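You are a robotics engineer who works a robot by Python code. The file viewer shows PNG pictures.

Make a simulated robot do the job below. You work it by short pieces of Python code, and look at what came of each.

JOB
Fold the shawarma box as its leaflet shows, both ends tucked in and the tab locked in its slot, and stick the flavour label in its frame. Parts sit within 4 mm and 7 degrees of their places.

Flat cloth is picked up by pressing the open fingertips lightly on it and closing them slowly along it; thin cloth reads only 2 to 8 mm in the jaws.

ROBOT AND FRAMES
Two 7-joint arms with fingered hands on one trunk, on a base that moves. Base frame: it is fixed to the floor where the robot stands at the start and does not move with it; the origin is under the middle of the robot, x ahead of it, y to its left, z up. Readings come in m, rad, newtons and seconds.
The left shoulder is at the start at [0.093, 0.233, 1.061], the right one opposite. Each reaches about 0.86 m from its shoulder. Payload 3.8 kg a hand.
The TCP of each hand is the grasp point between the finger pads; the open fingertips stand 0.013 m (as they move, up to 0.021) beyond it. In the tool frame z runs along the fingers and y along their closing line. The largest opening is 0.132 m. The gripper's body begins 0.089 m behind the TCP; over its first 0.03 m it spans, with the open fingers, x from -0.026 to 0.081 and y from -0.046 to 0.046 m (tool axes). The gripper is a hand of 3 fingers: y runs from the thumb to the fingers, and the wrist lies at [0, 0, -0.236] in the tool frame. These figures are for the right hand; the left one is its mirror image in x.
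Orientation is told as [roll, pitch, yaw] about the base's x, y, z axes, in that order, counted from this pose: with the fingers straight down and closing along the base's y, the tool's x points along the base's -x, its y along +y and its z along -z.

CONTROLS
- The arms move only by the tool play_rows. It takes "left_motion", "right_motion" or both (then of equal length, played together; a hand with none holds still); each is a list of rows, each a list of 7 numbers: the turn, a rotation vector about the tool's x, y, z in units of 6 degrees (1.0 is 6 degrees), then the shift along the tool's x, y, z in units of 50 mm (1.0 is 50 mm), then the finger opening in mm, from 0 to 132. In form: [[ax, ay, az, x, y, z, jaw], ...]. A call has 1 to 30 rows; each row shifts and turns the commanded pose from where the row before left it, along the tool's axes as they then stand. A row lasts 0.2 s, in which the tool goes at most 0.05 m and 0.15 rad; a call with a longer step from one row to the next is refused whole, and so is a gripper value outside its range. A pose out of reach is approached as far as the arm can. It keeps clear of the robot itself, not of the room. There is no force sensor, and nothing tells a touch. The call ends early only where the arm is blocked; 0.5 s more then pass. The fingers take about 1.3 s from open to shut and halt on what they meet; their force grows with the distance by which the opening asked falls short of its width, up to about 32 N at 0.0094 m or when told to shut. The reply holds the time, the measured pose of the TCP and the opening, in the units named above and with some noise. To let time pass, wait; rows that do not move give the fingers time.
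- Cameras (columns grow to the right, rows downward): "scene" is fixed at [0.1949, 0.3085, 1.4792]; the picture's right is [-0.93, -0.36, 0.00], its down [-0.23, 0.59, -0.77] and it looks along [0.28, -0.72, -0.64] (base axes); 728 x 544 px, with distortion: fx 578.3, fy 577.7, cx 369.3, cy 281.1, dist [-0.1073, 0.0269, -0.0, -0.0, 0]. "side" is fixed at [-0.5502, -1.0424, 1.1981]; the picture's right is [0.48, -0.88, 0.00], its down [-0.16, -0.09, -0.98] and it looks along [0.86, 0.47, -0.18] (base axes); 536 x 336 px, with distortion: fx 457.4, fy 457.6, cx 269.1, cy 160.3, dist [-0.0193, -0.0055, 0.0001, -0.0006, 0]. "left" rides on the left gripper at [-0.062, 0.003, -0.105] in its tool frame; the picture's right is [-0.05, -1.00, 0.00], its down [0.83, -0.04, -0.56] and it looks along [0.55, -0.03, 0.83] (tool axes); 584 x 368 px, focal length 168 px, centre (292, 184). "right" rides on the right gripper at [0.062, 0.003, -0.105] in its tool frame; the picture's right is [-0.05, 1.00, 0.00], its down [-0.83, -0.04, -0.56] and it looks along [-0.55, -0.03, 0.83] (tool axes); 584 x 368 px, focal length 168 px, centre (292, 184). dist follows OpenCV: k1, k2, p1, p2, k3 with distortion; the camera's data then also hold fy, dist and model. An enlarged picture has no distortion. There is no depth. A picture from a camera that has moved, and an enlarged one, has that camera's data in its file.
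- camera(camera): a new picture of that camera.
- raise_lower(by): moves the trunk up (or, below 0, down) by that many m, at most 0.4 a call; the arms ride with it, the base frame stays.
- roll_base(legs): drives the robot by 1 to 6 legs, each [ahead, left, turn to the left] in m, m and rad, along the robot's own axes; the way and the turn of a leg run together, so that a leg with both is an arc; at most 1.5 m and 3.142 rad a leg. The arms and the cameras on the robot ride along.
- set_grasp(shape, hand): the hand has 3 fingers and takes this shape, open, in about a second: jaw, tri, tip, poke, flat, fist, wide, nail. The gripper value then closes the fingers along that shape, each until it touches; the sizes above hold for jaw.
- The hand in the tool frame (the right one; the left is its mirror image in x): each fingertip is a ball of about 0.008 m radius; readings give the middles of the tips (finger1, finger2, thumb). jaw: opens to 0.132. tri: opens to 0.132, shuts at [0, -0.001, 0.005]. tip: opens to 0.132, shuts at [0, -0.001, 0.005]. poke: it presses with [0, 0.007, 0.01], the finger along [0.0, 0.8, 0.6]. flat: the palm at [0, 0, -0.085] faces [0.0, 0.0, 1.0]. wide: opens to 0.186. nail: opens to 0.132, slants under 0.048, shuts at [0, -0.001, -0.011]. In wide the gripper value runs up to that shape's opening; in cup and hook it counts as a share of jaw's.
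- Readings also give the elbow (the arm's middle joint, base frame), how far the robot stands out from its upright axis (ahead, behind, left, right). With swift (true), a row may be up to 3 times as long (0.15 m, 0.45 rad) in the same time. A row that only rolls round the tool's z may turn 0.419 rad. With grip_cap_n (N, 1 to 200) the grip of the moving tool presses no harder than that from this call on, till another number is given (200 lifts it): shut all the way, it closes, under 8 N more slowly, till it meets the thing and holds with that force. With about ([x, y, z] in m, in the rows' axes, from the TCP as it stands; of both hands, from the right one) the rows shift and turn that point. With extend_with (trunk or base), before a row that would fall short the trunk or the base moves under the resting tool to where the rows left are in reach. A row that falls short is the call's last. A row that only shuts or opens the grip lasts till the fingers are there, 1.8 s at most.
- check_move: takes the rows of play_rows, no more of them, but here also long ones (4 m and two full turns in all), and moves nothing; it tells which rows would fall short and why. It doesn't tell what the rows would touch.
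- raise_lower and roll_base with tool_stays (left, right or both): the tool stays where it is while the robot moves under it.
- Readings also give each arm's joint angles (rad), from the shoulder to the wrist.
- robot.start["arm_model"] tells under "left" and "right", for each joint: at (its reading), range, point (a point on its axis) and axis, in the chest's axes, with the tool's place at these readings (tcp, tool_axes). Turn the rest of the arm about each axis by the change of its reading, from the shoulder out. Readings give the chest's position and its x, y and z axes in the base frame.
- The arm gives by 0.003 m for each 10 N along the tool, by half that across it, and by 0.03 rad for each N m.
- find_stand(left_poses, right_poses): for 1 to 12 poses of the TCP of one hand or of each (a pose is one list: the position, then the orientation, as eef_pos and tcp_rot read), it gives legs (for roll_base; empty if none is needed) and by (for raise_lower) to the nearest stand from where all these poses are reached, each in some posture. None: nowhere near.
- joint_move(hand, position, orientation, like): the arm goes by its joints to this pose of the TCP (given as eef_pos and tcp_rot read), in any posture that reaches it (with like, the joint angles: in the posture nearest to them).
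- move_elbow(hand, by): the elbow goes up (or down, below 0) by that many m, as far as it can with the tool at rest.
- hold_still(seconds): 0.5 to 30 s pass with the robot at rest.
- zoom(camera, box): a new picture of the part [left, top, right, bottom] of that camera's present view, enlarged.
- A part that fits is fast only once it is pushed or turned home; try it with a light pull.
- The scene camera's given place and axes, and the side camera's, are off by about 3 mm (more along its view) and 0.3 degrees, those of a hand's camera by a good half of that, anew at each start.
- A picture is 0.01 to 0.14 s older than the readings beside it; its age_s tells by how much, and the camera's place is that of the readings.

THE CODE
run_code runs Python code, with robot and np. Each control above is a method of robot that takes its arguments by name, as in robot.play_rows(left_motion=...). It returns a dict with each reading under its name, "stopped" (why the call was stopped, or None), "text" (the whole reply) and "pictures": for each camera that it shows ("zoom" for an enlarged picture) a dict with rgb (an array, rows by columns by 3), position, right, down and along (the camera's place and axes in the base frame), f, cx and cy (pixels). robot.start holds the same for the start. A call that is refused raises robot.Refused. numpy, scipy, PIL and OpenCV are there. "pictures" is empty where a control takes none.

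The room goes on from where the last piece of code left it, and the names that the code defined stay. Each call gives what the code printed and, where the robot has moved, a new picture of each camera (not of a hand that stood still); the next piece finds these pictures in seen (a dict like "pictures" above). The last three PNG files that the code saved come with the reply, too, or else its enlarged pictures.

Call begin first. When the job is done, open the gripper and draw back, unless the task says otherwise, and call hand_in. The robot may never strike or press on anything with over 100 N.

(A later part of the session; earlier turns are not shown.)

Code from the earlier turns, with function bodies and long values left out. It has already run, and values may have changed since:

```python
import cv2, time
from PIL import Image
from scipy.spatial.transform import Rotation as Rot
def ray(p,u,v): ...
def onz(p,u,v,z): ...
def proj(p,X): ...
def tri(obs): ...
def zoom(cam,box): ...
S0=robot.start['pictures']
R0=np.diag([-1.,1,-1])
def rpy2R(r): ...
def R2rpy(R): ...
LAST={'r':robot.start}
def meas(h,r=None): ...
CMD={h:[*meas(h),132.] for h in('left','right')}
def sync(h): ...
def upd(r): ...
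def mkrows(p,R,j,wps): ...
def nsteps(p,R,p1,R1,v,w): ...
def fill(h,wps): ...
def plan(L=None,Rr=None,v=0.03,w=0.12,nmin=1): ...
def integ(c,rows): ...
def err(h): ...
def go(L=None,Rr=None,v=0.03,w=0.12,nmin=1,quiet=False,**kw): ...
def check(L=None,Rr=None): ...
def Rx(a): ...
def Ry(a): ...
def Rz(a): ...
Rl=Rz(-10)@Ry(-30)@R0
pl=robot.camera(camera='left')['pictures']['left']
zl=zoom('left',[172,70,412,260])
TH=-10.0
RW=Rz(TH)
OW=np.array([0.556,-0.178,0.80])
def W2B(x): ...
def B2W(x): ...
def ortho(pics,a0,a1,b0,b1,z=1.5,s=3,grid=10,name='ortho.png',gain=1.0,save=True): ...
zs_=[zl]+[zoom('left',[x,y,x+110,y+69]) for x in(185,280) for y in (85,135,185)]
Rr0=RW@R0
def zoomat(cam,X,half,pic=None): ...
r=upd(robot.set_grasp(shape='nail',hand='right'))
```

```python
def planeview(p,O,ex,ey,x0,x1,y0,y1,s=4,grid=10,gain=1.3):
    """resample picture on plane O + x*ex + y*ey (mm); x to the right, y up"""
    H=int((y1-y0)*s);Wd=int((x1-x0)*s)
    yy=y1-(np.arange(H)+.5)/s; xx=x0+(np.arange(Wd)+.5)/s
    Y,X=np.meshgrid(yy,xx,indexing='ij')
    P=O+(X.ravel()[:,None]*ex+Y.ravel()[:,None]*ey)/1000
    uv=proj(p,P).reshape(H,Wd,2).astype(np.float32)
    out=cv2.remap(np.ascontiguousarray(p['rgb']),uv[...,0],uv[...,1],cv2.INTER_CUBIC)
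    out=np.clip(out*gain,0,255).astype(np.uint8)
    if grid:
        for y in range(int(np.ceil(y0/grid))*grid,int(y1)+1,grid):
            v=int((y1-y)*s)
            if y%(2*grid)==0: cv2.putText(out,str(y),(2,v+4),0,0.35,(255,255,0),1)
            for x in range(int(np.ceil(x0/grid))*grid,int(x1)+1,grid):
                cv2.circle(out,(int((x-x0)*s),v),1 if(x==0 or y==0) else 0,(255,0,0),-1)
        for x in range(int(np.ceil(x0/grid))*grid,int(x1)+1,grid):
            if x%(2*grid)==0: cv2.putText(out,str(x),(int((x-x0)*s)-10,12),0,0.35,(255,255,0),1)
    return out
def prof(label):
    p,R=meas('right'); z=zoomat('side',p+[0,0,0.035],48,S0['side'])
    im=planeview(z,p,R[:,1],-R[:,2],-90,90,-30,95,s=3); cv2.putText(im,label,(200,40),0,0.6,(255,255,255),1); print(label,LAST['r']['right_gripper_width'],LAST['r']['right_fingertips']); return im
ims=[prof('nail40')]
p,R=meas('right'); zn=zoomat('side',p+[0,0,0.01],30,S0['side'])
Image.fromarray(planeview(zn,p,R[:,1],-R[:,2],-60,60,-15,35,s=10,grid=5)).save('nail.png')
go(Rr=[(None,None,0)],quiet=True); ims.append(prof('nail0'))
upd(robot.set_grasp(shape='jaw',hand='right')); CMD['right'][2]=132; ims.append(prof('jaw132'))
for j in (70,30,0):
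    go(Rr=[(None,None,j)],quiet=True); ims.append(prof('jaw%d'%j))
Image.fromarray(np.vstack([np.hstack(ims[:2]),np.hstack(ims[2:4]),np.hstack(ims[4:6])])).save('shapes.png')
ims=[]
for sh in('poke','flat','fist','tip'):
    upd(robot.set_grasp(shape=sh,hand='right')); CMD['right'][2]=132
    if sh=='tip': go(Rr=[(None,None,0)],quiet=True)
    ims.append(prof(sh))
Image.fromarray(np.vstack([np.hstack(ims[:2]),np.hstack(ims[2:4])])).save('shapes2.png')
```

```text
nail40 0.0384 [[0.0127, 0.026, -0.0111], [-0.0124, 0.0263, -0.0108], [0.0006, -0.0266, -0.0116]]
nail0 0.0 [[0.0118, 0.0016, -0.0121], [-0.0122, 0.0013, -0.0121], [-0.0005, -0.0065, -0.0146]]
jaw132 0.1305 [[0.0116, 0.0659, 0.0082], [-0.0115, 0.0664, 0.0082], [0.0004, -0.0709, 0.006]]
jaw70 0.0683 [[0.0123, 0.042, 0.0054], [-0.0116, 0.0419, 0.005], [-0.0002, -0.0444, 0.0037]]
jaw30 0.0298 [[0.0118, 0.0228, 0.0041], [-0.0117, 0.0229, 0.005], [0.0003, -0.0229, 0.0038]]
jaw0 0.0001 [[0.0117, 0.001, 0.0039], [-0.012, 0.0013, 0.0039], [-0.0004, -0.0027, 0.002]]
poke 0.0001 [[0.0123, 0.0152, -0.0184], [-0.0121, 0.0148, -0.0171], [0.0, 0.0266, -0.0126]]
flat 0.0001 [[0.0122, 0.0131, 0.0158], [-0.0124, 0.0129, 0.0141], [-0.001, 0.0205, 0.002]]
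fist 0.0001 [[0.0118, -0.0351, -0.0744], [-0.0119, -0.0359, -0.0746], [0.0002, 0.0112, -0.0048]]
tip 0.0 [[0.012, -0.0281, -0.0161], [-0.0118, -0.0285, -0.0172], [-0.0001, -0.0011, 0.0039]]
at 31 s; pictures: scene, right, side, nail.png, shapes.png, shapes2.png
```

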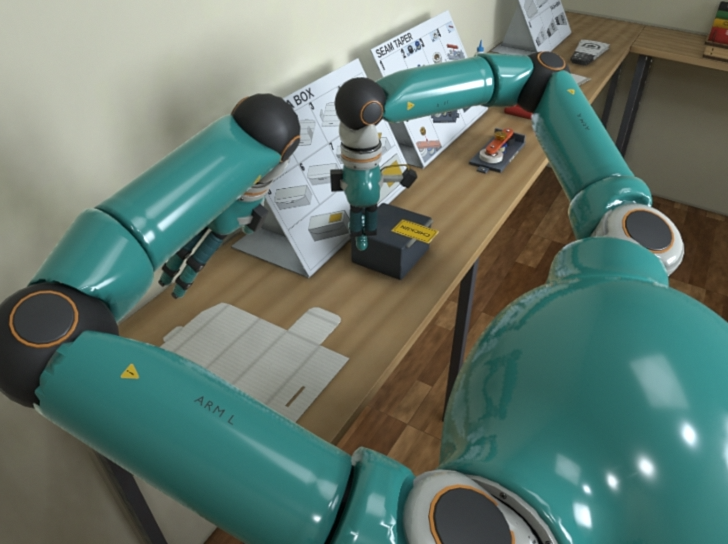

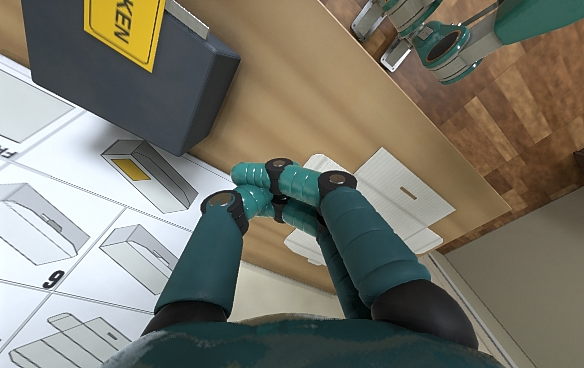

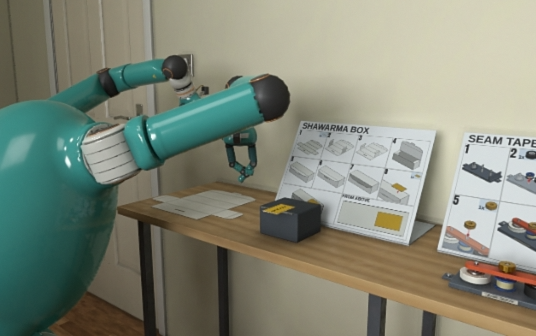

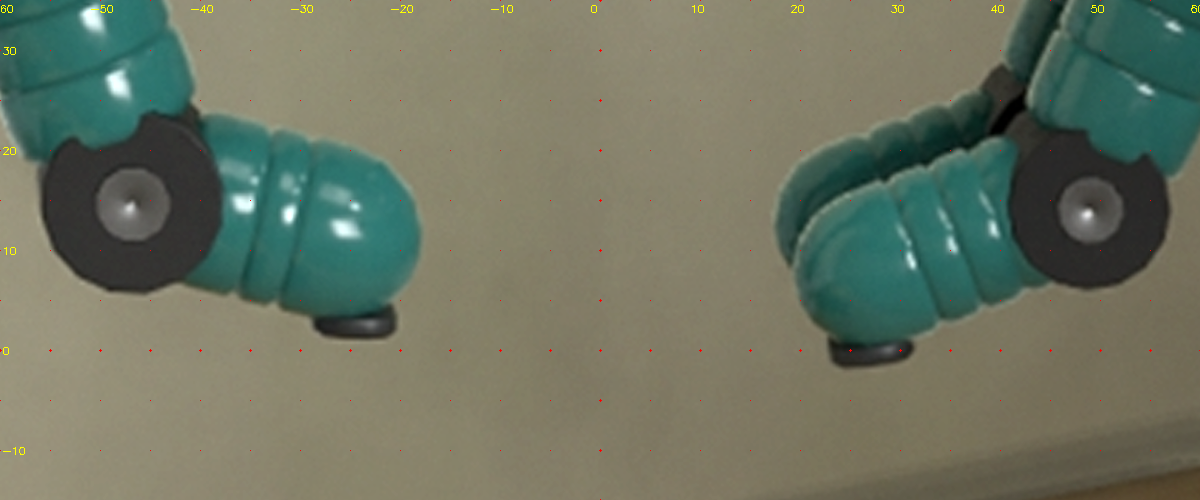

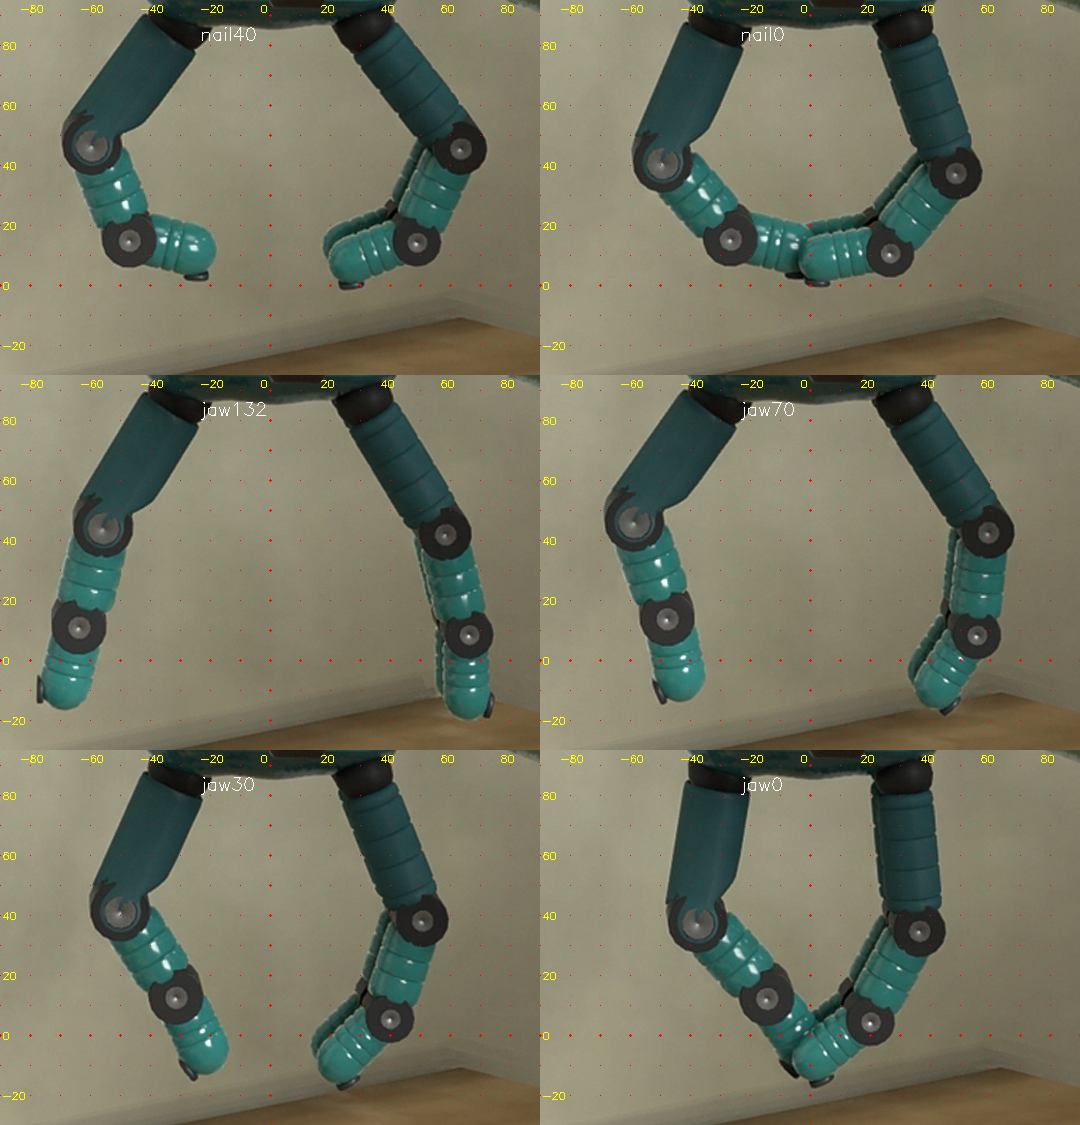

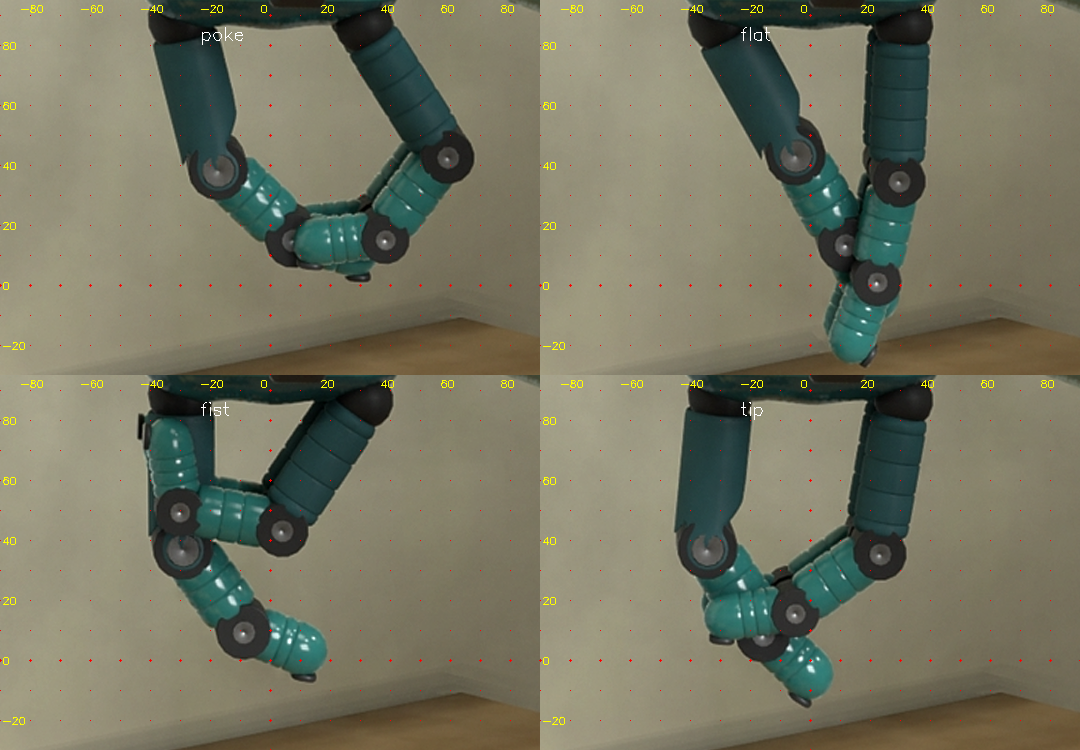

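```python
CMD['right'][2]=0
go(Rr=[(None,None,132)]); print(LAST['r']['right_fingertips'])
r=upd(robot.set_grasp(shape='jaw',hand='right')); print(r['right_fingertips'],r['right_gripper_width'])
r=upd(robot.hold_still(seconds=1)); print(r['text'])
# noise of the readings
P=[];Q=[]
for i in range(6):
    r=upd(robot.hold_still(seconds=0.5)); P.append(r['right_eef_pos']+r['left_eef_pos']);Q.append(r['right_tcp_rot']+r['left_tcp_rot'])
print(np.std(P,0)*1000,np.std(Q,0)); print((np.mean(P,0)-np.r_[CMD['right'][0],CMD['left'][0]])*1000)
```

```text
right t 34.5 pos [ 0.4777 -0.3966  0.9304] err mm [1.  1.  0.4] deg [ 0.  -0.3 -0. ] w 0.1311
[[0.0121, 0.0732, 0.005], [-0.0125, 0.0738, 0.0047], [0.0003, -0.0757, 0.0035]]
[[0.0116, 0.0733, 0.0049], [-0.0125, 0.0738, 0.0047], [0.0003, -0.0757, 0.0035]] 0.1319
time_s: 36.5
left_eef_pos: [0.6077, -0.1897, 1.0209]
left_tcp_rot: [0.005, -0.521, -0.178]
left_gripper_width: 0.1319
left_shape: jaw
left_fingertips: [[-0.0115, 0.0745, 0.0051], [0.0121, 0.0743, 0.005], [0.0003, -0.0754, 0.0044]]
left_joint angles: [2.382, 0.806, -1.26, 1.796, -1.688, 1.662, -0.066]
left_elbow: [0.5113, 0.1273, 1.1831]
right_eef_pos: [0.4777, -0.3966, 0.9304]
right_tcp_rot: [-0.002, -0.004, 0.488]
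right_gripper_width: 0.1319
right_shape: jaw
right_fingertips: [[0.0116, 0.0733, 0.0049], [-0.0125, 0.0738, 0.0047], [0.0003, -0.0757, 0.0035]]
right_joint angles: [-0.82, 2.353, 1.618, 1.916, -1.222, 1.564, 1.92]
right_elbow: [0.2569, -0.5991, 1.1588]
trunk travel left (down, up): [-0.35, 0.132]
robot x, y, heading: [0.0814, -0.0978, -0.174]
stands out: [0.56, 0.28, 0.348, 0.537]
chest position: [0.1261, -0.1039, 1.0467]
chest axes: [[0.8591, -0.1535, -0.4883], [0.1759, 0.9844, 0.0], [0.4807, -0.0859, 0.8727]]
[0.     0.0373 0.     0.     0.     0.    ] [0. 0. 0. 0. 0. 0.]
[ 1.0314  0.9432  0.4    -2.3     0.3     0.9   ]
at 40 s; pictures: scene, right, side
```

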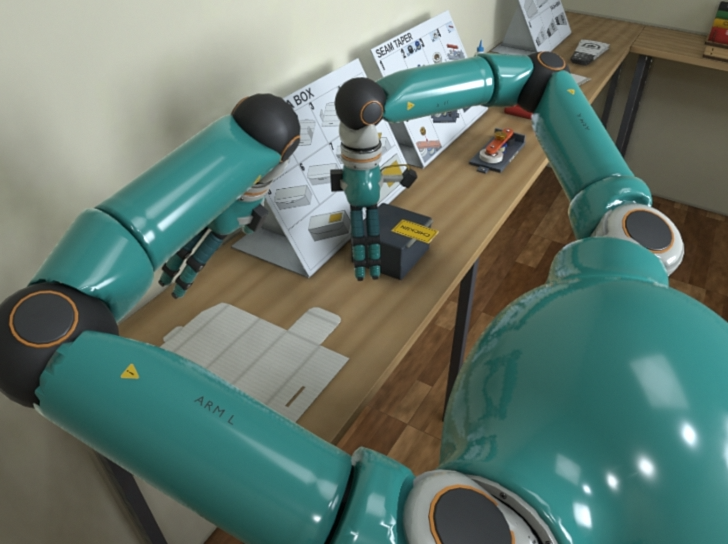

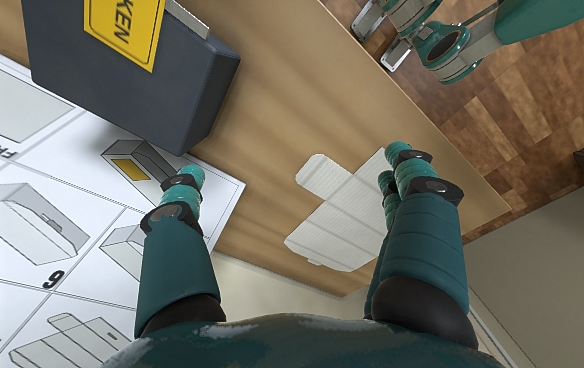

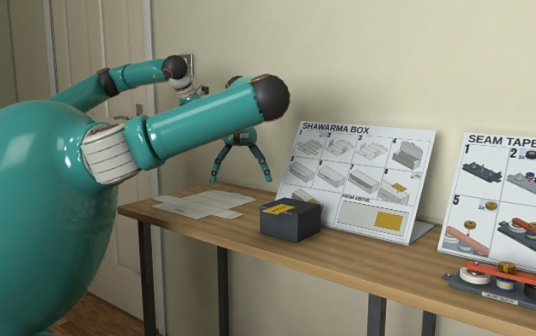

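```python
CAMT={'left':np.array([-0.062,0.003,-0.105]),'right':np.array([0.062,0.003,-0.105])}
CAMA={'left':np.array([0.555,-0.03,0.831]),'right':np.array([-0.555,-0.03,0.831])}
def lookpose(h,R,X,d):
    return X-R@CAMA[h]*d-R@CAMT[h]
def cam(c): return robot.camera(camera=c)['pictures'][c]
sync('left');sync('right')
go(Rr=[(W2B([-120,-300,240]),Rr0)])
CAL=[]
def calshots(h,tag):
    upd(robot.hold_still(seconds=0.5))
    p=cam(h); pts=W2B([[a,b,1.5] for a,b in((-92,109),(-92,-104),(200,60),(200,-60),(160,109),(160,-104),(0,184),(0,-179))])
    uv=np.clip(proj(p,pts),[0,0],[584,368]); lo=uv.min(0)-5; hi=uv.max(0)+5
    c=(lo+hi)/2; half=max((hi-lo)[0]/2,(hi-lo)[1]/2*584/368); half=min(half,200)
    z=zoomat(h,onz(p,*c,0.8),half,p); z['tag']=tag; z['cam']=h; z['tool']=meas(h); CAL.append(z); return z
Xc=W2B([45,2,0])
for yaw,pit,d in((-10,-30,0.30),(-10,-5,0.27),(50,-30,0.28),(100,-20,0.28),(-70,-30,0.28)):
    R=Rz(yaw)@Ry(pit)@R0; p=lookpose('left',R,Xc,d); print(yaw,pit,B2W(p)); check(L=[(p,R)])
```

```text
right t 41.2 pos [ 0.3853 -0.4524  1.0403] err mm [-0.4  0.2  0.3] deg [-0.   0.3 -0. ] w 0.1319
-10 -30 [ 63.3497   8.     177.2175]
every row is in reach
left fingertips at the last pose, as now bent (base frame): [[0.646, -0.11, 0.979], [0.626, -0.106, 0.967], [0.609, -0.255, 0.974]]
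-10 -5 [122.1119   7.1    126.5724]
every row is in reach
left fingertips at the last pose, as now bent (base frame): [[0.703, -0.121, 0.922], [0.68, -0.117, 0.92], [0.666, -0.266, 0.923]]
50 -30 [ 48.8468  19.4629 157.2741]
every row is in reach
left fingertips at the last pose, as now bent (base frame): [[0.56, -0.109, 0.958], [0.546, -0.125, 0.947], [0.667, -0.213, 0.954]]
100 -20 [ 24.8432  41.5918 151.9246]
every row is in reach
left fingertips at the last pose, as now bent (base frame): [[0.513, -0.141, 0.951], [0.517, -0.163, 0.943], [0.662, -0.127, 0.948]]
-70 -30 [ 58.1999 -10.0629 157.2741]
every row is in reach
left fingertips at the last pose, as now bent (base frame): [[0.686, -0.184, 0.959], [0.679, -0.165, 0.947], [0.542, -0.225, 0.954]]
at 41 s; pictures: scene, right, side
```

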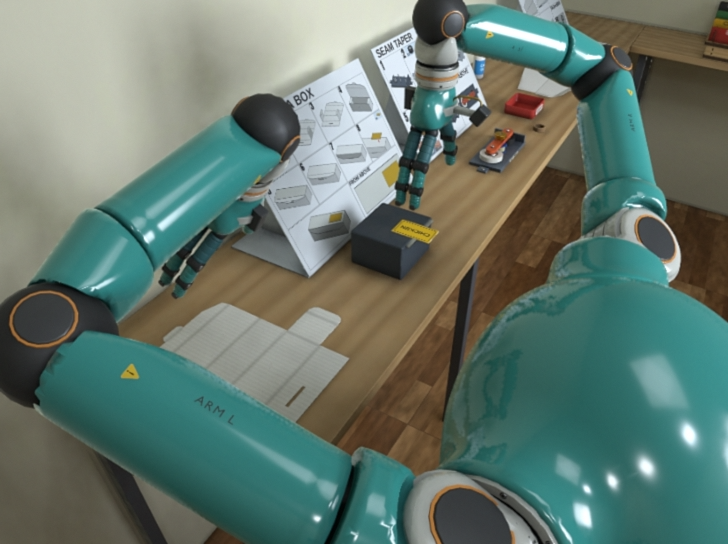

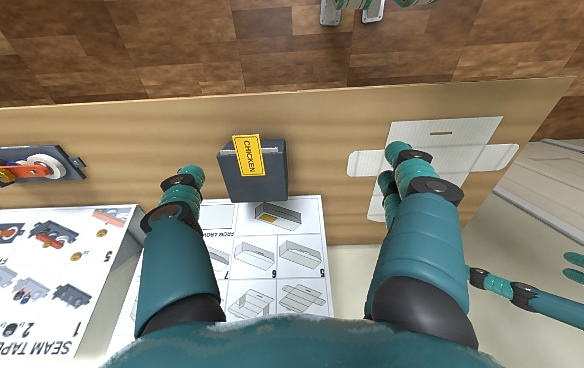

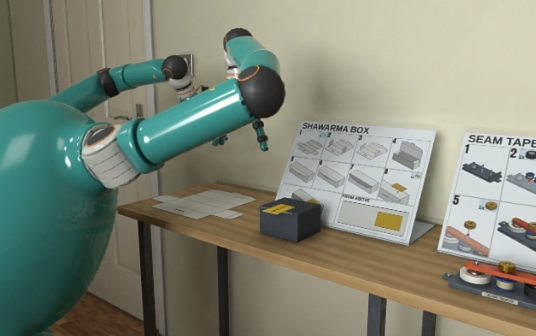

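```python
for n,(u,v) in dict(backL=(191,42),back2=(410,55),leafFL=(405,163),leafBL=(412,67),front=(300,271),left=(190,120)).items(): print(n,B2W(onz(pl,u,v,0.8)))
print('leaflet top-left', B2W(tri([(S0['side'],301,121),(S0['scene'],230,130)])[0]), 'top-right',B2W(tri([(S0['side'],437,130),(S0['scene'],359,59)])[0]))
for yaw,pit,d in((-10,-30,0.30),(-10,-5,0.27),(-70,-30,0.28),(50,-30,0.28),(100,-20,0.28)):
    R=Rz(yaw)@Ry(pit)@R0; p=lookpose('left',R,Xc,d)
    if not go(L=[(p,R)]): break
    calshots('left',(yaw,pit))
print(LAST['r']['left_joint angles'])
```

```text
backL [294.6133 194.5049   0.    ]
back2 [ 296.7028 -231.1646    0.    ]
leafFL [  84.8521 -240.0542    0.    ]
leafBL [ 274.3459 -237.2759    0.    ]
front [-152.0351  -33.8193    0.    ]
left [149.4581 196.1323   0.    ]
leaflet top-left [ 228.3475 -240.7039  263.9178] top-right [ 230.5594 -658.6588  265.4313]
left t 42.0 pos [ 0.6199 -0.1798  0.9777] err mm [0.1 1.3 0.5] deg [-0.1 -0.2 -0.1] w 0.1319
left t 43.7 pos [ 0.6777 -0.1913  0.9274] err mm [0.2 0.9 0.8] deg [-0.2 -0.   0. ] w 0.1319
left t 46.5 pos [ 0.6141 -0.1971  0.9572] err mm [ 2.5  0.9 -0.1] deg [-0.1 -0.  -0.1] w 0.1319
left t 51.0 pos [ 0.608  -0.1672  0.9572] err mm [ 0.5  0.1 -0.1] deg [-0.1 -0.2 -0. ] w 0.1319
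left t 53.5 pos [ 0.5895 -0.1409  0.9522] err mm [1.8 0.5 0.3] deg [-0.1 -0.2 -0. ] w 0.1319
[2.492, 0.613, -1.703, 1.311, -1.094, 1.791, 1.484]
at 54 s; pictures: scene, left, side, 091_zoom.png, 095_zoom.png, 099_zoom.png
```

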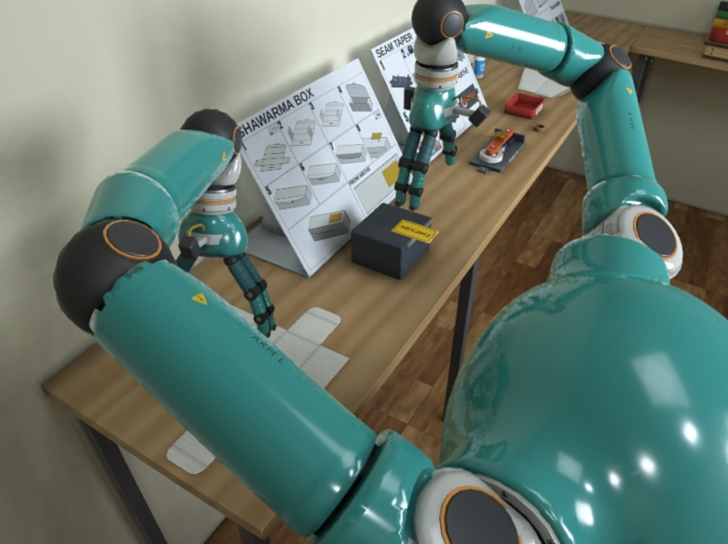

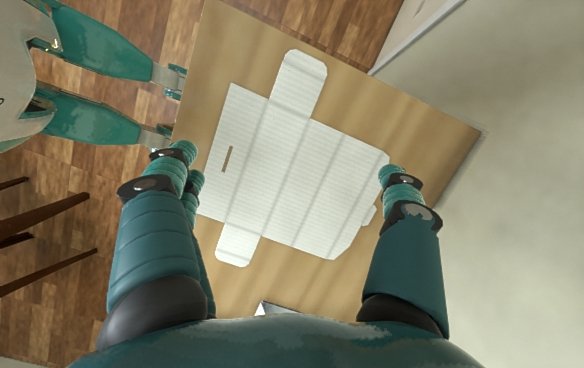

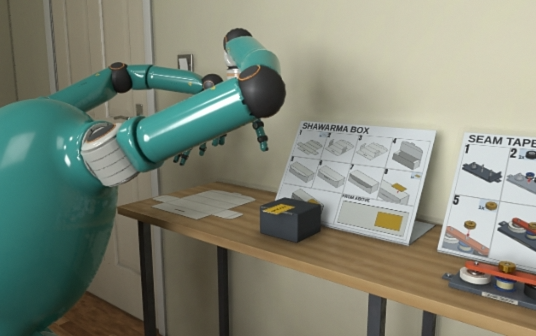

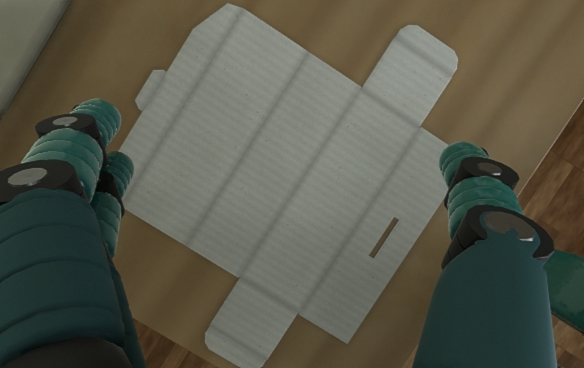

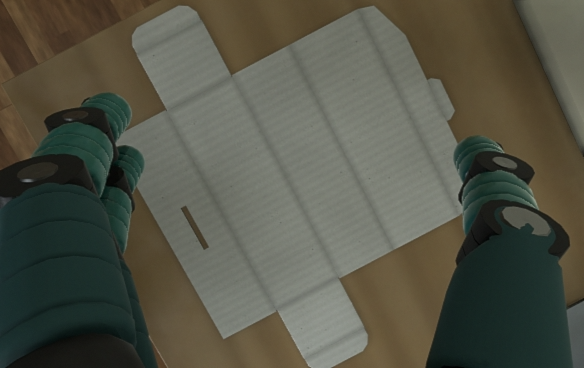

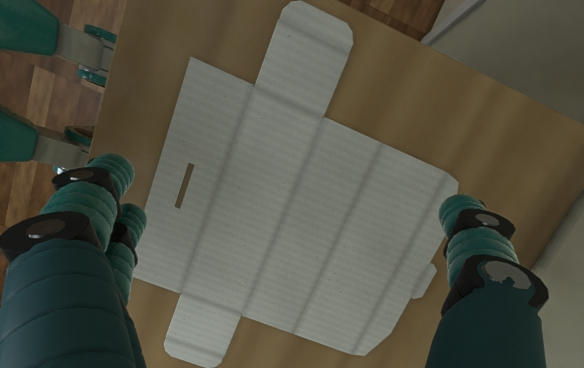

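```python
Rpark=Rz(120)@R0
check(L=[(W2B([-80,380,170]),Rpark)])
go(L=[(W2B([-80,380,170]),Rpark)])
for c,half in(('scene',130),('side',60)):
    z=zoomat(c,Xc,half); z['cam']=c; z['tag']=c; CAL.append(z)
for yaw,pit,d in((-10,5,0.27),(-10,25,0.30),(-70,20,0.28),(-110,20,0.28),(40,20,0.28)):
    R=Rz(yaw)@Ry(pit)@R0; p=lookpose('right',R,Xc,d); print(yaw,pit,B2W(p)); check(Rr=[(p,R)])
```

```text
every row is in reach
left fingertips at the last pose, as now bent (base frame): [[0.474, 0.184, 0.963], [0.486, 0.164, 0.964], [0.609, 0.248, 0.965]]
left t 56.8 pos [0.5443 0.2106 0.9693] err mm [ 1.1  0.5 -0.7] deg [-0.3 -0.  -0. ] w 0.1319
-10 5 [-32.1119   7.1    126.5724]
right hand would fall short: row 1 (row 1: joint 2 at its end (1 is at the shoulder); short by 0.162 m and 0.035 rad; another posture of the arm reaches the last pose; with extend_with the robot looks for a place from which the rows are in reach)
right fingertips at the last pose, as now bent (base frame): [[0.525, -0.09, 0.922], [0.548, -0.094, 0.92], [0.511, -0.239, 0.923]]
-10 25 [ 11.2747   8.     174.9438]
right hand would fall short: row 1 (row 1: joint 2 at its end (1 is at the shoulder); short by 0.195 m and 0.262 rad; another posture of the arm reaches the last pose; with extend_with the robot looks for a place from which the rows are in reach)
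right fingertips at the last pose, as now bent (base frame): [[0.567, -0.097, 0.975], [0.589, -0.1, 0.965], [0.553, -0.245, 0.971]]
-70 20 [ 27.6275  42.8901 151.9246]
right hand would fall short: row 1, 2 (row 1: joint 2, 7 at its end (1 is at the shoulder); short by 0.017 m and 0.052 rad; another posture of the arm reaches the last pose; with extend_with the robot looks for a place from which the rows are in reach)
right fingertips at the last pose, as now bent (base frame): [[0.654, -0.103, 0.951], [0.662, -0.124, 0.942], [0.519, -0.165, 0.948]]
-110 20 [ 57.9755  44.4905 151.9246]
right hand would fall short: row 2, 3 (row 2: joint 2, 7 at its end (1 is at the shoulder); short by 0.114 m and 0.506 rad; another posture of the arm reaches the last pose; with extend_with the robot looks for a place from which the rows are in reach)
right fingertips at the last pose, as now bent (base frame): [[0.694, -0.157, 0.951], [0.686, -0.178, 0.942], [0.55, -0.117, 0.948]]
40 20 [ 12.5176 -28.3101 151.9246]
right hand would fall short: row 1, 2 (row 1: joint 2 at its end (1 is at the shoulder); short by 0.019 m and 0.052 rad; another posture of the arm reaches the last pose; with extend_with the robot looks for a place from which the rows are in reach)
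right fingertips at the last pose, as now bent (base frame): [[0.505, -0.16, 0.951], [0.522, -0.145, 0.943], [0.61, -0.266, 0.948]]
at 57 s; pictures: scene, left, side, 104_zoom.png, 106_zoom.png
```

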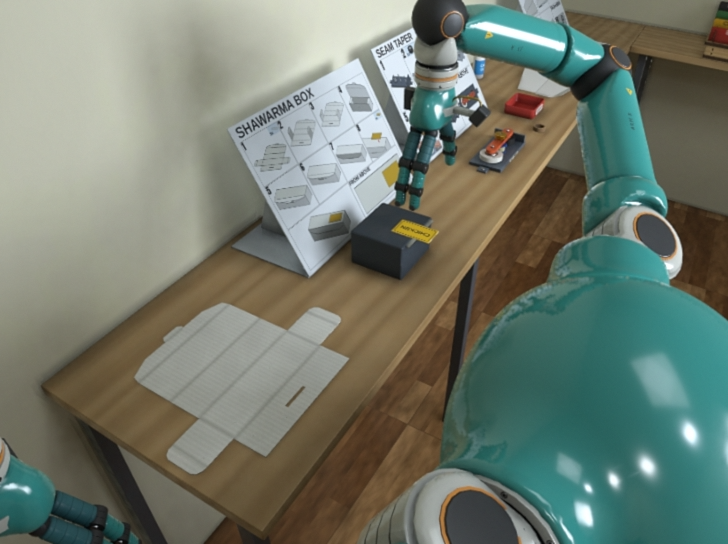

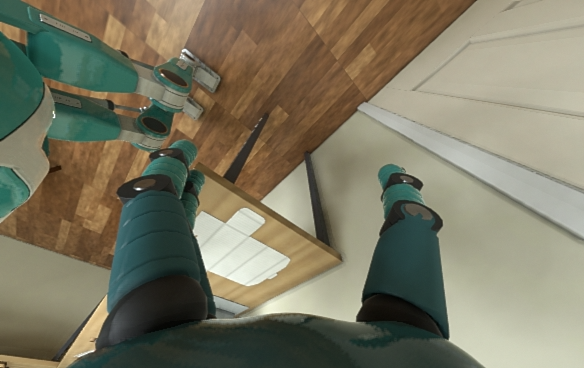

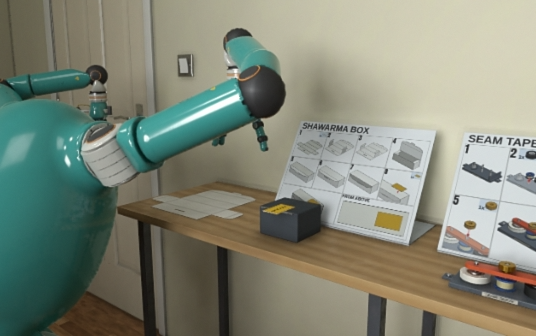

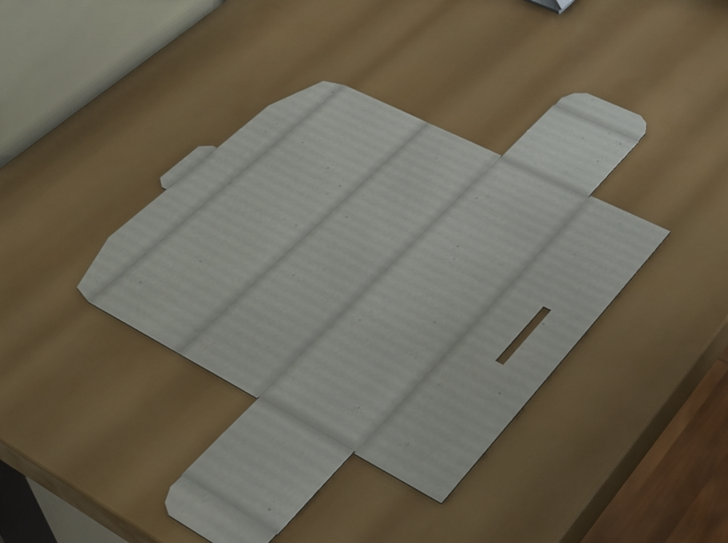

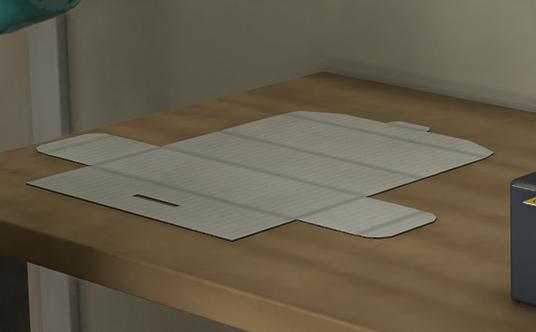

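```python
from scipy.optimize import least_squares
AM=robot.start['arm_model']
def chest(r=None):
    r=r or LAST['r']; return np.array(r['chest position']),np.array(r['chest axes']).T
def fk(h,q,ch=None):
    m=AM[h]; c,C=ch or chest(); R=np.eye(3); t=np.zeros(3); pts=[]
    for i in range(7):
        pt=np.array(m['point'][i]); pts.append(R@pt+t)
        ax=np.array(m['axis'][i]); Ri=Rot.from_rotvec(ax/np.linalg.norm(ax)*(q[i]-m['at'][i])).as_matrix()
        t=t+R@(pt-Ri@pt); R=R@Ri
    p=R@np.array(m['tcp'])+t; T=R@np.array(m['tool_axes']).T
    return c+C@p,C@T,c+np.array(pts)@C.T
for h in('left','right'):
    p,T,pts=fk(h,LAST['r'][h+'_joint angles']); pm,Rm=meas(h); print(p-pm,np.abs(T-Rm).max(),pts[3],LAST['r'][h+'_elbow'])
def ik(h,p,R,q0,ch=None,wq=0.01):
    rg=np.array(AM[h]['range']); q0=np.clip(q0,rg[:,0]+1e-3,rg[:,1]-1e-3)
    def f(q):
        pp,T,_=fk(h,q,ch); return np.r_[(pp-p)*10,Rot.from_matrix(T@R.T).as_rotvec()*2,wq*(q-q0)]
    s=least_squares(f,q0,bounds=(rg[:,0],rg[:,1])); return s.x,np.linalg.norm(s.fun[:6])
for pw in([-150,-380,260],[-200,-450,260]):
  for q0 in([2.34,0.68,-1.0,1.56,-1.23,1.96,2.5],[2.34,0.68,-1.0,1.56,-1.23,1.96,-2.5],[1.5,1.0,-1.0,1.9,1.5,-1.8,0],[2.34,0.68,-1.0,1.56,1.9,-1.9,0]):
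    q,e=ik('right',W2B(pw),Rr0,np.array(q0)); print(pw,q,round(e,4),B2W(fk('right',q)[2][3]))
print(LAST['r']['right_joint angles'],LAST['r']['left_joint angles'])
```

```text
[ 0.0009 -0.0005 -0.0004] 0.0025131741322739444 [0.3256 0.4077 1.1501] [0.3251, 0.4069, 1.1485]
[-0.0009 -0.0008  0.0006] 0.0027839647951366734 [ 0.1713 -0.6316  1.1724] [0.1704, -0.6308, 1.1721]
[-150, -380, 260] [ 2.2003  1.9884 -1.0147  2.0725 -0.9716  2.0071  2.3243] 0.0001 [-358.3316 -541.9046  355.3998]
[-150, -380, 260] [ 1.8403  1.7317 -0.412   2.3936 -0.8985  2.0071 -3.002 ] 1.2957 [-284.2218 -528.1375  344.6671]
[-150, -380, 260] [ 1.9122  2.003  -0.7391  2.0594  2.1901 -1.9863 -0.8352] 0.0001 [-362.7807 -540.2059  360.5993]
[-150, -380, 260] [ 2.1947  1.988  -1.0092  2.0717  2.1701 -2.0071 -0.8176] 0.0001 [-358.2052 -541.8527  355.5052]
[-200, -450, 260] [ 2.0503  2.2748 -0.9535  2.0463 -0.9798  2.0071  2.0011] 0.0001 [-449.1002 -537.2621  355.5899]
[-200, -450, 260] [ 2.901   1.9286 -1.5406  2.5133 -0.9136  2.0071 -3.002 ] 1.6966 [-343.47   -538.3733  362.0993]
[-200, -450, 260] [ 2.049   2.2744 -0.9525  2.0456  2.1618 -2.0071 -1.1408] 0.0001 [-448.9659 -537.244   355.7205]
[-200, -450, 260] [ 2.0492  2.2744 -0.9527  2.0456  2.1617 -2.0071 -1.1407] 0.0001 [-448.9675 -537.2498  355.7027]
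[-0.59, 2.087, 1.716, 1.986, -1.005, 1.881, 2.525] [2.496, 1.918, -1.672, 2.049, -1.208, 1.716, 1.347]
at 57 s; pictures: none, as the robot has not moved
```

```python
def jmove(h,p,R,like=None):
    kw={} if like is None else {'like':[float(x) for x in like]}
    r=upd(robot.joint_move(hand=h,position=[float(x) for x in p],orientation=[float(x) for x in R2rpy(R)],**kw))
    CMD[h][0]=np.array(p,float);CMD[h][1]=R; print(h,'joints',r[h+'_joint angles'],'err',err(h)); 
    if r['stopped']: sync(h)
    return r
go(Rr=[(W2B([-150,-380,250]),Rr0)])
q=np.array(LAST['r']['right_joint angles']); print(q)
q1,e=ik('right',W2B([-150,-380,250]),Rr0,np.array([2.2,1.9,-1.0,2.07,-0.97,1.95,2.3])); print(q1,e)
for t in np.linspace(0,1,7): p,T,pts=fk('right',q+(q1-q)*t); print(B2W(p).round(),B2W(pts[3]).round(),B2W(pts[5]).round())
```

```text
right t 58.0 pos [ 0.3417 -0.5252  1.0512] err mm [-0.6  1.   1.2] deg [0.  0.5 0.1] w 0.1319
[-0.534  1.874  1.693  1.974 -1.031  2.012  2.332]
[ 2.1775  2.0081 -1.0241  2.0973 -0.9811  1.9733  2.3121] 5.714979079968861e-06
[-150. -380.  250.] [-357. -543.  347.] [-148. -380.  487.]
[-145. -373.  243.] [-347. -541.  347.] [-143. -368.  480.]
[-141. -371.  242.] [-341. -538.  351.] [-139. -358.  478.]
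[-139. -372.  245.] [-341. -536.  358.] [-138. -355.  480.]
[-140. -376.  249.] [-347. -536.  363.] [-140. -358.  485.]
[-144. -380.  251.] [-356. -538.  362.] [-145. -368.  487.]
[-150. -380.  250.] [-364. -542.  355.] [-150. -380.  486.]
at 58 s; pictures: scene, right, side
```

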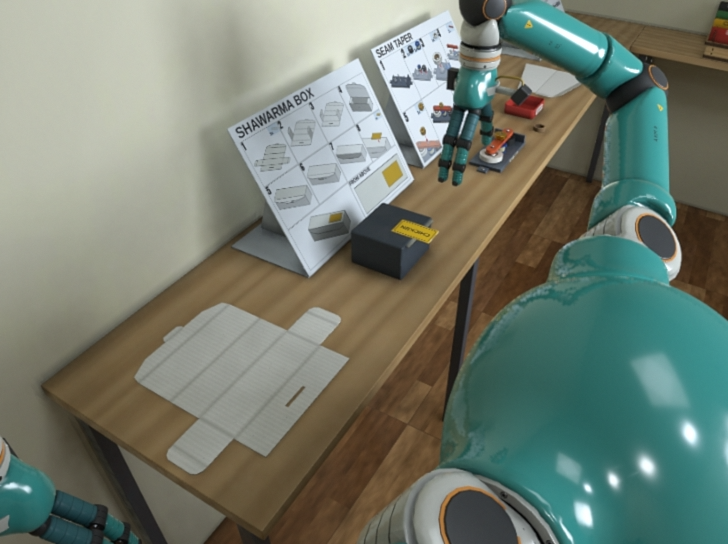

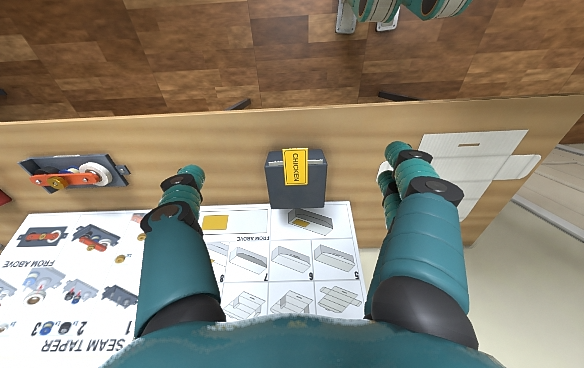

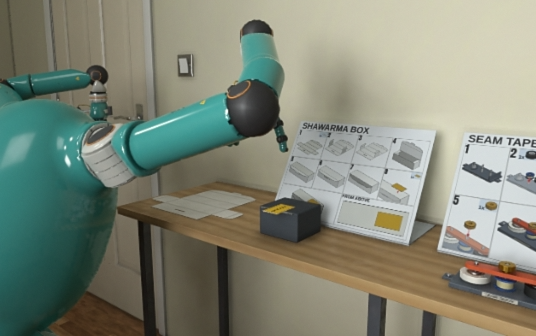

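```python
jmove('right',W2B([-150,-380,250]),Rr0,q1)
for yaw,pit,d in((-10,5,0.27),(-10,25,0.30),(40,20,0.28),(100,20,0.28),(170,25,0.28)):
    R=Rz(yaw)@Ry(pit)@R0; p=lookpose('right',R,Xc,d); print(yaw,pit,B2W(p)); check(Rr=[(p,R)])
```

```text
right joints [-1.173, 1.85, 2.285, 1.998, -1.054, 1.962, 2.309] err (array([-0.5925, -0.2203, -1.    ]), array([-0.1792, -0.0264, -0.0841]))
-10 5 [-32.1119   7.1    126.5724]
right hand would fall short: row 2 (row 2: joint 2 at its end (1 is at the shoulder); short by 0.159 m and 0.052 rad; another posture of the arm reaches the last pose; with extend_with the robot looks for a place from which the rows are in reach)
right fingertips at the last pose, as now bent (base frame): [[0.526, -0.09, 0.923], [0.55, -0.094, 0.921], [0.512, -0.239, 0.923]]
-10 25 [ 11.2747   8.     174.9438]
right hand would fall short: row 2 (row 2: joint 2 at its end (1 is at the shoulder); short by 0.202 m and 0.209 rad; another posture of the arm reaches the last pose; with extend_with the robot looks for a place from which the rows are in reach)
right fingertips at the last pose, as now bent (base frame): [[0.568, -0.097, 0.976], [0.59, -0.101, 0.965], [0.554, -0.246, 0.971]]
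40 20 [ 12.5176 -28.3101 151.9246]
right hand would fall short: row 2 (row 2: joint 2 at its end (1 is at the shoulder); short by 0.184 m and 0.436 rad; another posture of the arm reaches the last pose; with extend_with the robot looks for a place from which the rows are in reach)
right fingertips at the last pose, as now bent (base frame): [[0.506, -0.16, 0.951], [0.523, -0.145, 0.943], [0.611, -0.266, 0.948]]
100 20 [ 55.0081 -41.2856 151.9246]
right hand would fall short: row 2, 3 (row 2: joint 2 at its end (1 is at the shoulder); short by 0.058 m and 0.279 rad; another posture of the arm reaches the last pose; with extend_with the robot looks for a place from which the rows are in reach)
right fingertips at the last pose, as now bent (base frame): [[0.532, -0.254, 0.951], [0.528, -0.232, 0.943], [0.677, -0.217, 0.948]]
170 25 [ 75.6892  -3.4    155.1899]
right hand would fall short: row 1, 2, 3, 4 (row 1: joint 7 at its end (1 is at the shoulder); short by 0.027 m and 0.175 rad; another posture of the arm reaches the last pose; with extend_with the robot looks for a place from which the rows are in reach)
right fingertips at the last pose, as now bent (base frame): [[0.63, -0.27, 0.956], [0.608, -0.266, 0.946], [0.645, -0.121, 0.952]]
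at 64 s; pictures: scene, side
```

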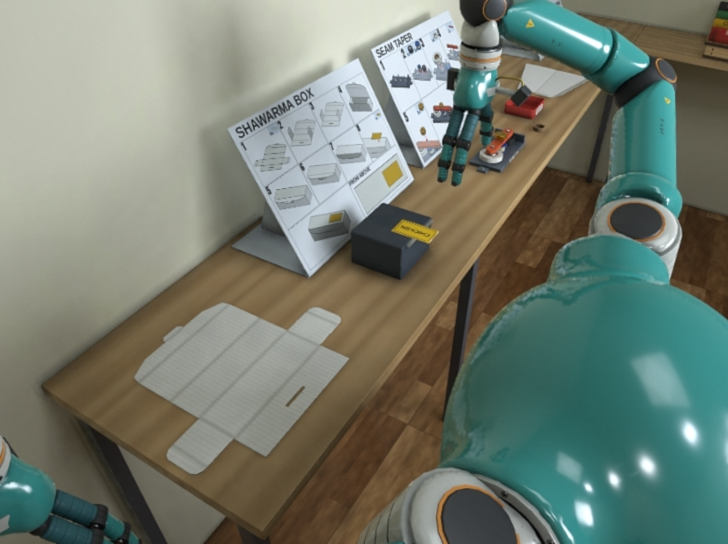

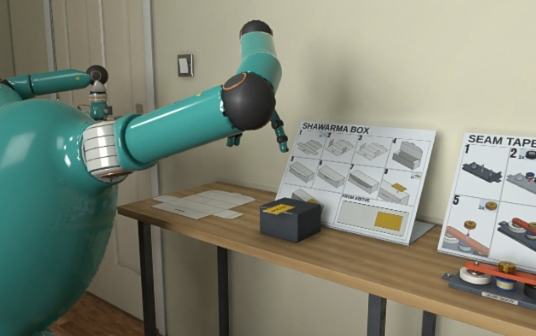

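```python
R=Rz(-10)@Ry(10)@R0; p=W2B([-40,-60,200])
q=np.array(LAST['r']['right_joint angles'])
q1,e=ik('right',p,R,np.array([2.34,0.8,-1.2,1.56,-1.2,1.8,2.4])); print(q1,e)
for t in np.linspace(0,1,7): pp,T,pts=fk('right',q+(q1-q)*t); print(B2W(pp).round(),B2W(pts[3]).round(),B2W(pts[5]).round())
```

```text
[ 2.3274  0.9231 -1.2739  1.6683 -1.0386  1.7797  2.9056] 3.63480950383997e-05
[-149. -380.  250.] [-367. -542.  359.] [-150. -379.  486.]
[-155. -421.  237.] [-407. -557.  323.] [-170. -451.  471.]
[-137. -424.  192.] [-400. -567.  248.] [-156. -511.  411.]
[ -86. -358.  152.] [-329. -552.  181.] [ -84. -497.  344.]
[ -42. -237.  151.] [-218. -502.  173.] [   7. -382.  331.]
[ -37. -118.  174.] [-124. -422.  245.] [  40. -210.  377.]
[-40. -60. 200.] [-103. -334.  373.] [  1. -60. 433.]
at 64 s; pictures: none, as the robot has not moved
```

```python
R=Rz(10)@Ry(10)@R0; p=W2B([-40,-60,185])
q1,e=ik('right',p,R,np.array([2.34,0.8,-1.2,1.56,-1.2,1.8,2.4])); print(q1,e)
jmove('right',p,R,q1)
for yaw,pit,d in((-10,5,0.27),(0,25,0.30),(40,20,0.28),(100,20,0.28),(170,25,0.28)):
    R=Rz(yaw)@Ry(pit)@R0; p=lookpose('right',R,Xc,d); print(yaw,pit,B2W(p)); check(Rr=[(p,R)])
```

```text
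[ 2.2873  0.8816 -1.248   1.6767 -1.0972  1.8238  2.5941] 1.7634496526611525e-05
right joints [2.269, 0.878, -1.23, 1.679, -1.11, 1.831, 2.597] err (array([ 1.2112,  0.0425, -1.5   ]), array([ 0.0708, -0.0767,  0.0169]))
-10 5 [-32.1119   7.1    126.5724]
every row is in reach
right fingertips at the last pose, as now bent (base frame): [[0.526, -0.09, 0.923], [0.55, -0.095, 0.921], [0.512, -0.239, 0.923]]
0 25 [ 10.7451   2.0525 174.9438]
every row is in reach
right fingertips at the last pose, as now bent (base frame): [[0.554, -0.104, 0.976], [0.576, -0.104, 0.965], [0.565, -0.253, 0.971]]
40 20 [ 12.5176 -28.3101 151.9246]
every row is in reach
right fingertips at the last pose, as now bent (base frame): [[0.506, -0.16, 0.951], [0.523, -0.145, 0.943], [0.611, -0.266, 0.948]]
100 20 [ 55.0081 -41.2856 151.9246]
every row is in reach
right fingertips at the last pose, as now bent (base frame): [[0.532, -0.254, 0.951], [0.528, -0.232, 0.943], [0.677, -0.217, 0.948]]
170 25 [ 75.6892  -3.4    155.1899]
every row is in reach
right fingertips at the last pose, as now bent (base frame): [[0.63, -0.27, 0.956], [0.608, -0.266, 0.946], [0.645, -0.121, 0.952]]
at 71 s; pictures: scene, right, side
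```

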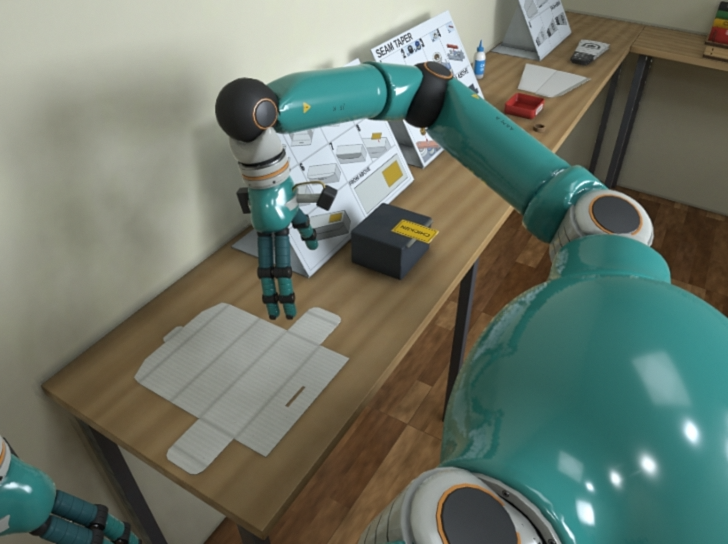

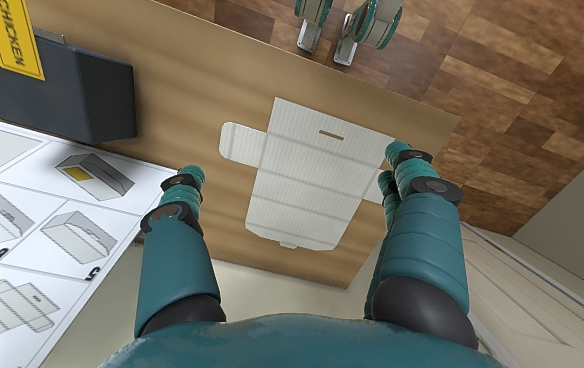

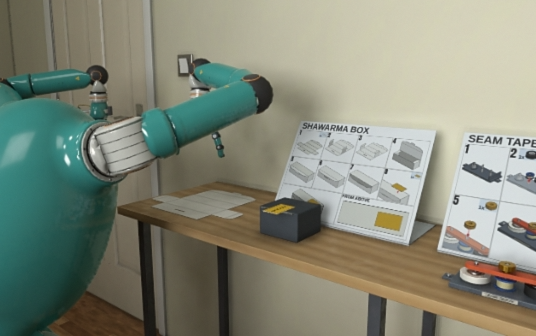

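```python
sync('right')
for yaw,pit,d in((-10,5,0.27),(0,25,0.30),(40,20,0.28),(100,20,0.28),(170,25,0.28),(170,5,0.27)):
    R=Rz(yaw)@Ry(pit)@R0; p=lookpose('right',R,Xc,d)
    if not go(Rr=[(p,R)]): break
    calshots('right',(yaw,pit))
print(LAST['r']['right_joint angles'])
from scipy.ndimage import map_coordinates
# outline segments in box coords (a,b), with outward normal, parameter name
def segs(g):
    hl=g['hl']; S=[]
    S+=[((g['af'],-100),(g['af'],100),(-1,0))]
    for s in(1,-1):
        S+=[((-88,s*hl),(-38,s*hl),(0,s)),((37,s*hl),(158,s*hl),(0,s)),((g['aflap'],s*25),(g['aflap'],s*62),(1,0))]
        S+=[((g['e0'],s*110),(g['e0'],s*166),(-1,0)),((g['e1'],s*110),(g['e1'],s*166),(1,0)),((-18,s*g['he']),(18,s*g['he']),(0,s))]
    S+=[((g['atab'],-13),(g['atab'],13),(1,0))]
    S+=[((g['s0'],-19),(g['s0'],19),(1,0)),((g['s1'],-19),(g['s1'],19),(-1,0))]
    return S
G0=dict(hl=106.5,af=-91.5,aflap=189.3,e0=-33.5,e1=32,he=181.5,atab=200.3,s0=-66,s1=-61)
def detect(p,pose=(0,2.5,0),z=1.5):
    rgb=p['rgb'].astype(float); Bc=rgb[...,2]; obs=[]
    for k,(P0,P1,n) in enumerate(segs(G0)):
        P0,P1,n=map(np.array,(P0,P1,n)); N=max(3,int(np.linalg.norm(P1-P0)/4))
        for t in np.linspace(0,1,N):
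            c=P0+(P1-P0)*t; ss=np.linspace(-5,5,101)
            pts=np.c_[c+ss[:,None]*n+pose[:2],np.full(101,z)]
            uv=proj(p,W2B(pts)); h,w=Bc.shape
            if uv.min()<2 or uv[:,0].max()>w-3 or uv[:,1].max()>h-3: continue
            pr=np.stack([map_coordinates(rgb[...,i],[uv[:,1],uv[:,0]],order=1) for i in range(3)],1)
            if (pr[:,1]>pr[:,0]*1.25+4).any(): continue
            b=pr[:,2]; hi=b[:10].mean(); lo=np.sort(b[40:])[:25].mean()
            if hi<lo*1.6 or hi<60: continue
            i=np.argmax(b<(hi+lo)/2)
            if i<5: continue
            f=(b[i-1]-(hi+lo)/2)/(b[i-1]-b[i]); obs.append((k,uv[i-1]+(uv[i]-uv[i-1])*f))
    return obs
for p in CAL: p['obs']=detect(p); print(p['cam'],p['tag'],len(p['obs']))
```

```text
right t 71.9 pos [ 0.5244 -0.1672  0.9285] err mm [-1.2 -1.8  1.9] deg [-0.2  0.  -0.2] w 0.1319
right t 73.6 pos [ 0.5673 -0.1792  0.9763] err mm [ 0.4 -1.4  1.4] deg [0.1 0.3 0.1] w 0.1319
right t 75.6 pos [ 0.5612 -0.2087  0.9533] err mm [-2.2 -0.6  1.4] deg [-0.2  0.2  0.2] w 0.1319
right t 78.3 pos [ 0.6017 -0.2282  0.9527] err mm [-1.3  0.   0.8] deg [-0.3  0.1 -0. ] w 0.1319
right t 81.5 pos [ 0.6273 -0.1952  0.9554] err mm [-2.6 -0.7  0.2] deg [0.2 0.2 0.2] w 0.1319
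right t 83.2 pos [ 0.6739 -0.2024  0.9281] err mm [-1.8 -0.1  1.5] deg [-0.   0.1  0.2] w 0.1319
[2.328, 0.625, -1.515, 1.159, -1.325, 1.534, -0.552]
left (-10, -30) 228
left (-10, -5) 209
left (-70, -30) 229
left (50, -30) 226
left (100, -20) 209
scene scene 186
side side 207
right (-10, 5) 228
right (0, 25) 233
right (40, 20) 223
right (100, 20) 223
right (170, 25) 219
right (170, 5) 204
at 84 s; pictures: scene, right, side, 144_zoom.png, 148_zoom.png, 152_zoom.png
```

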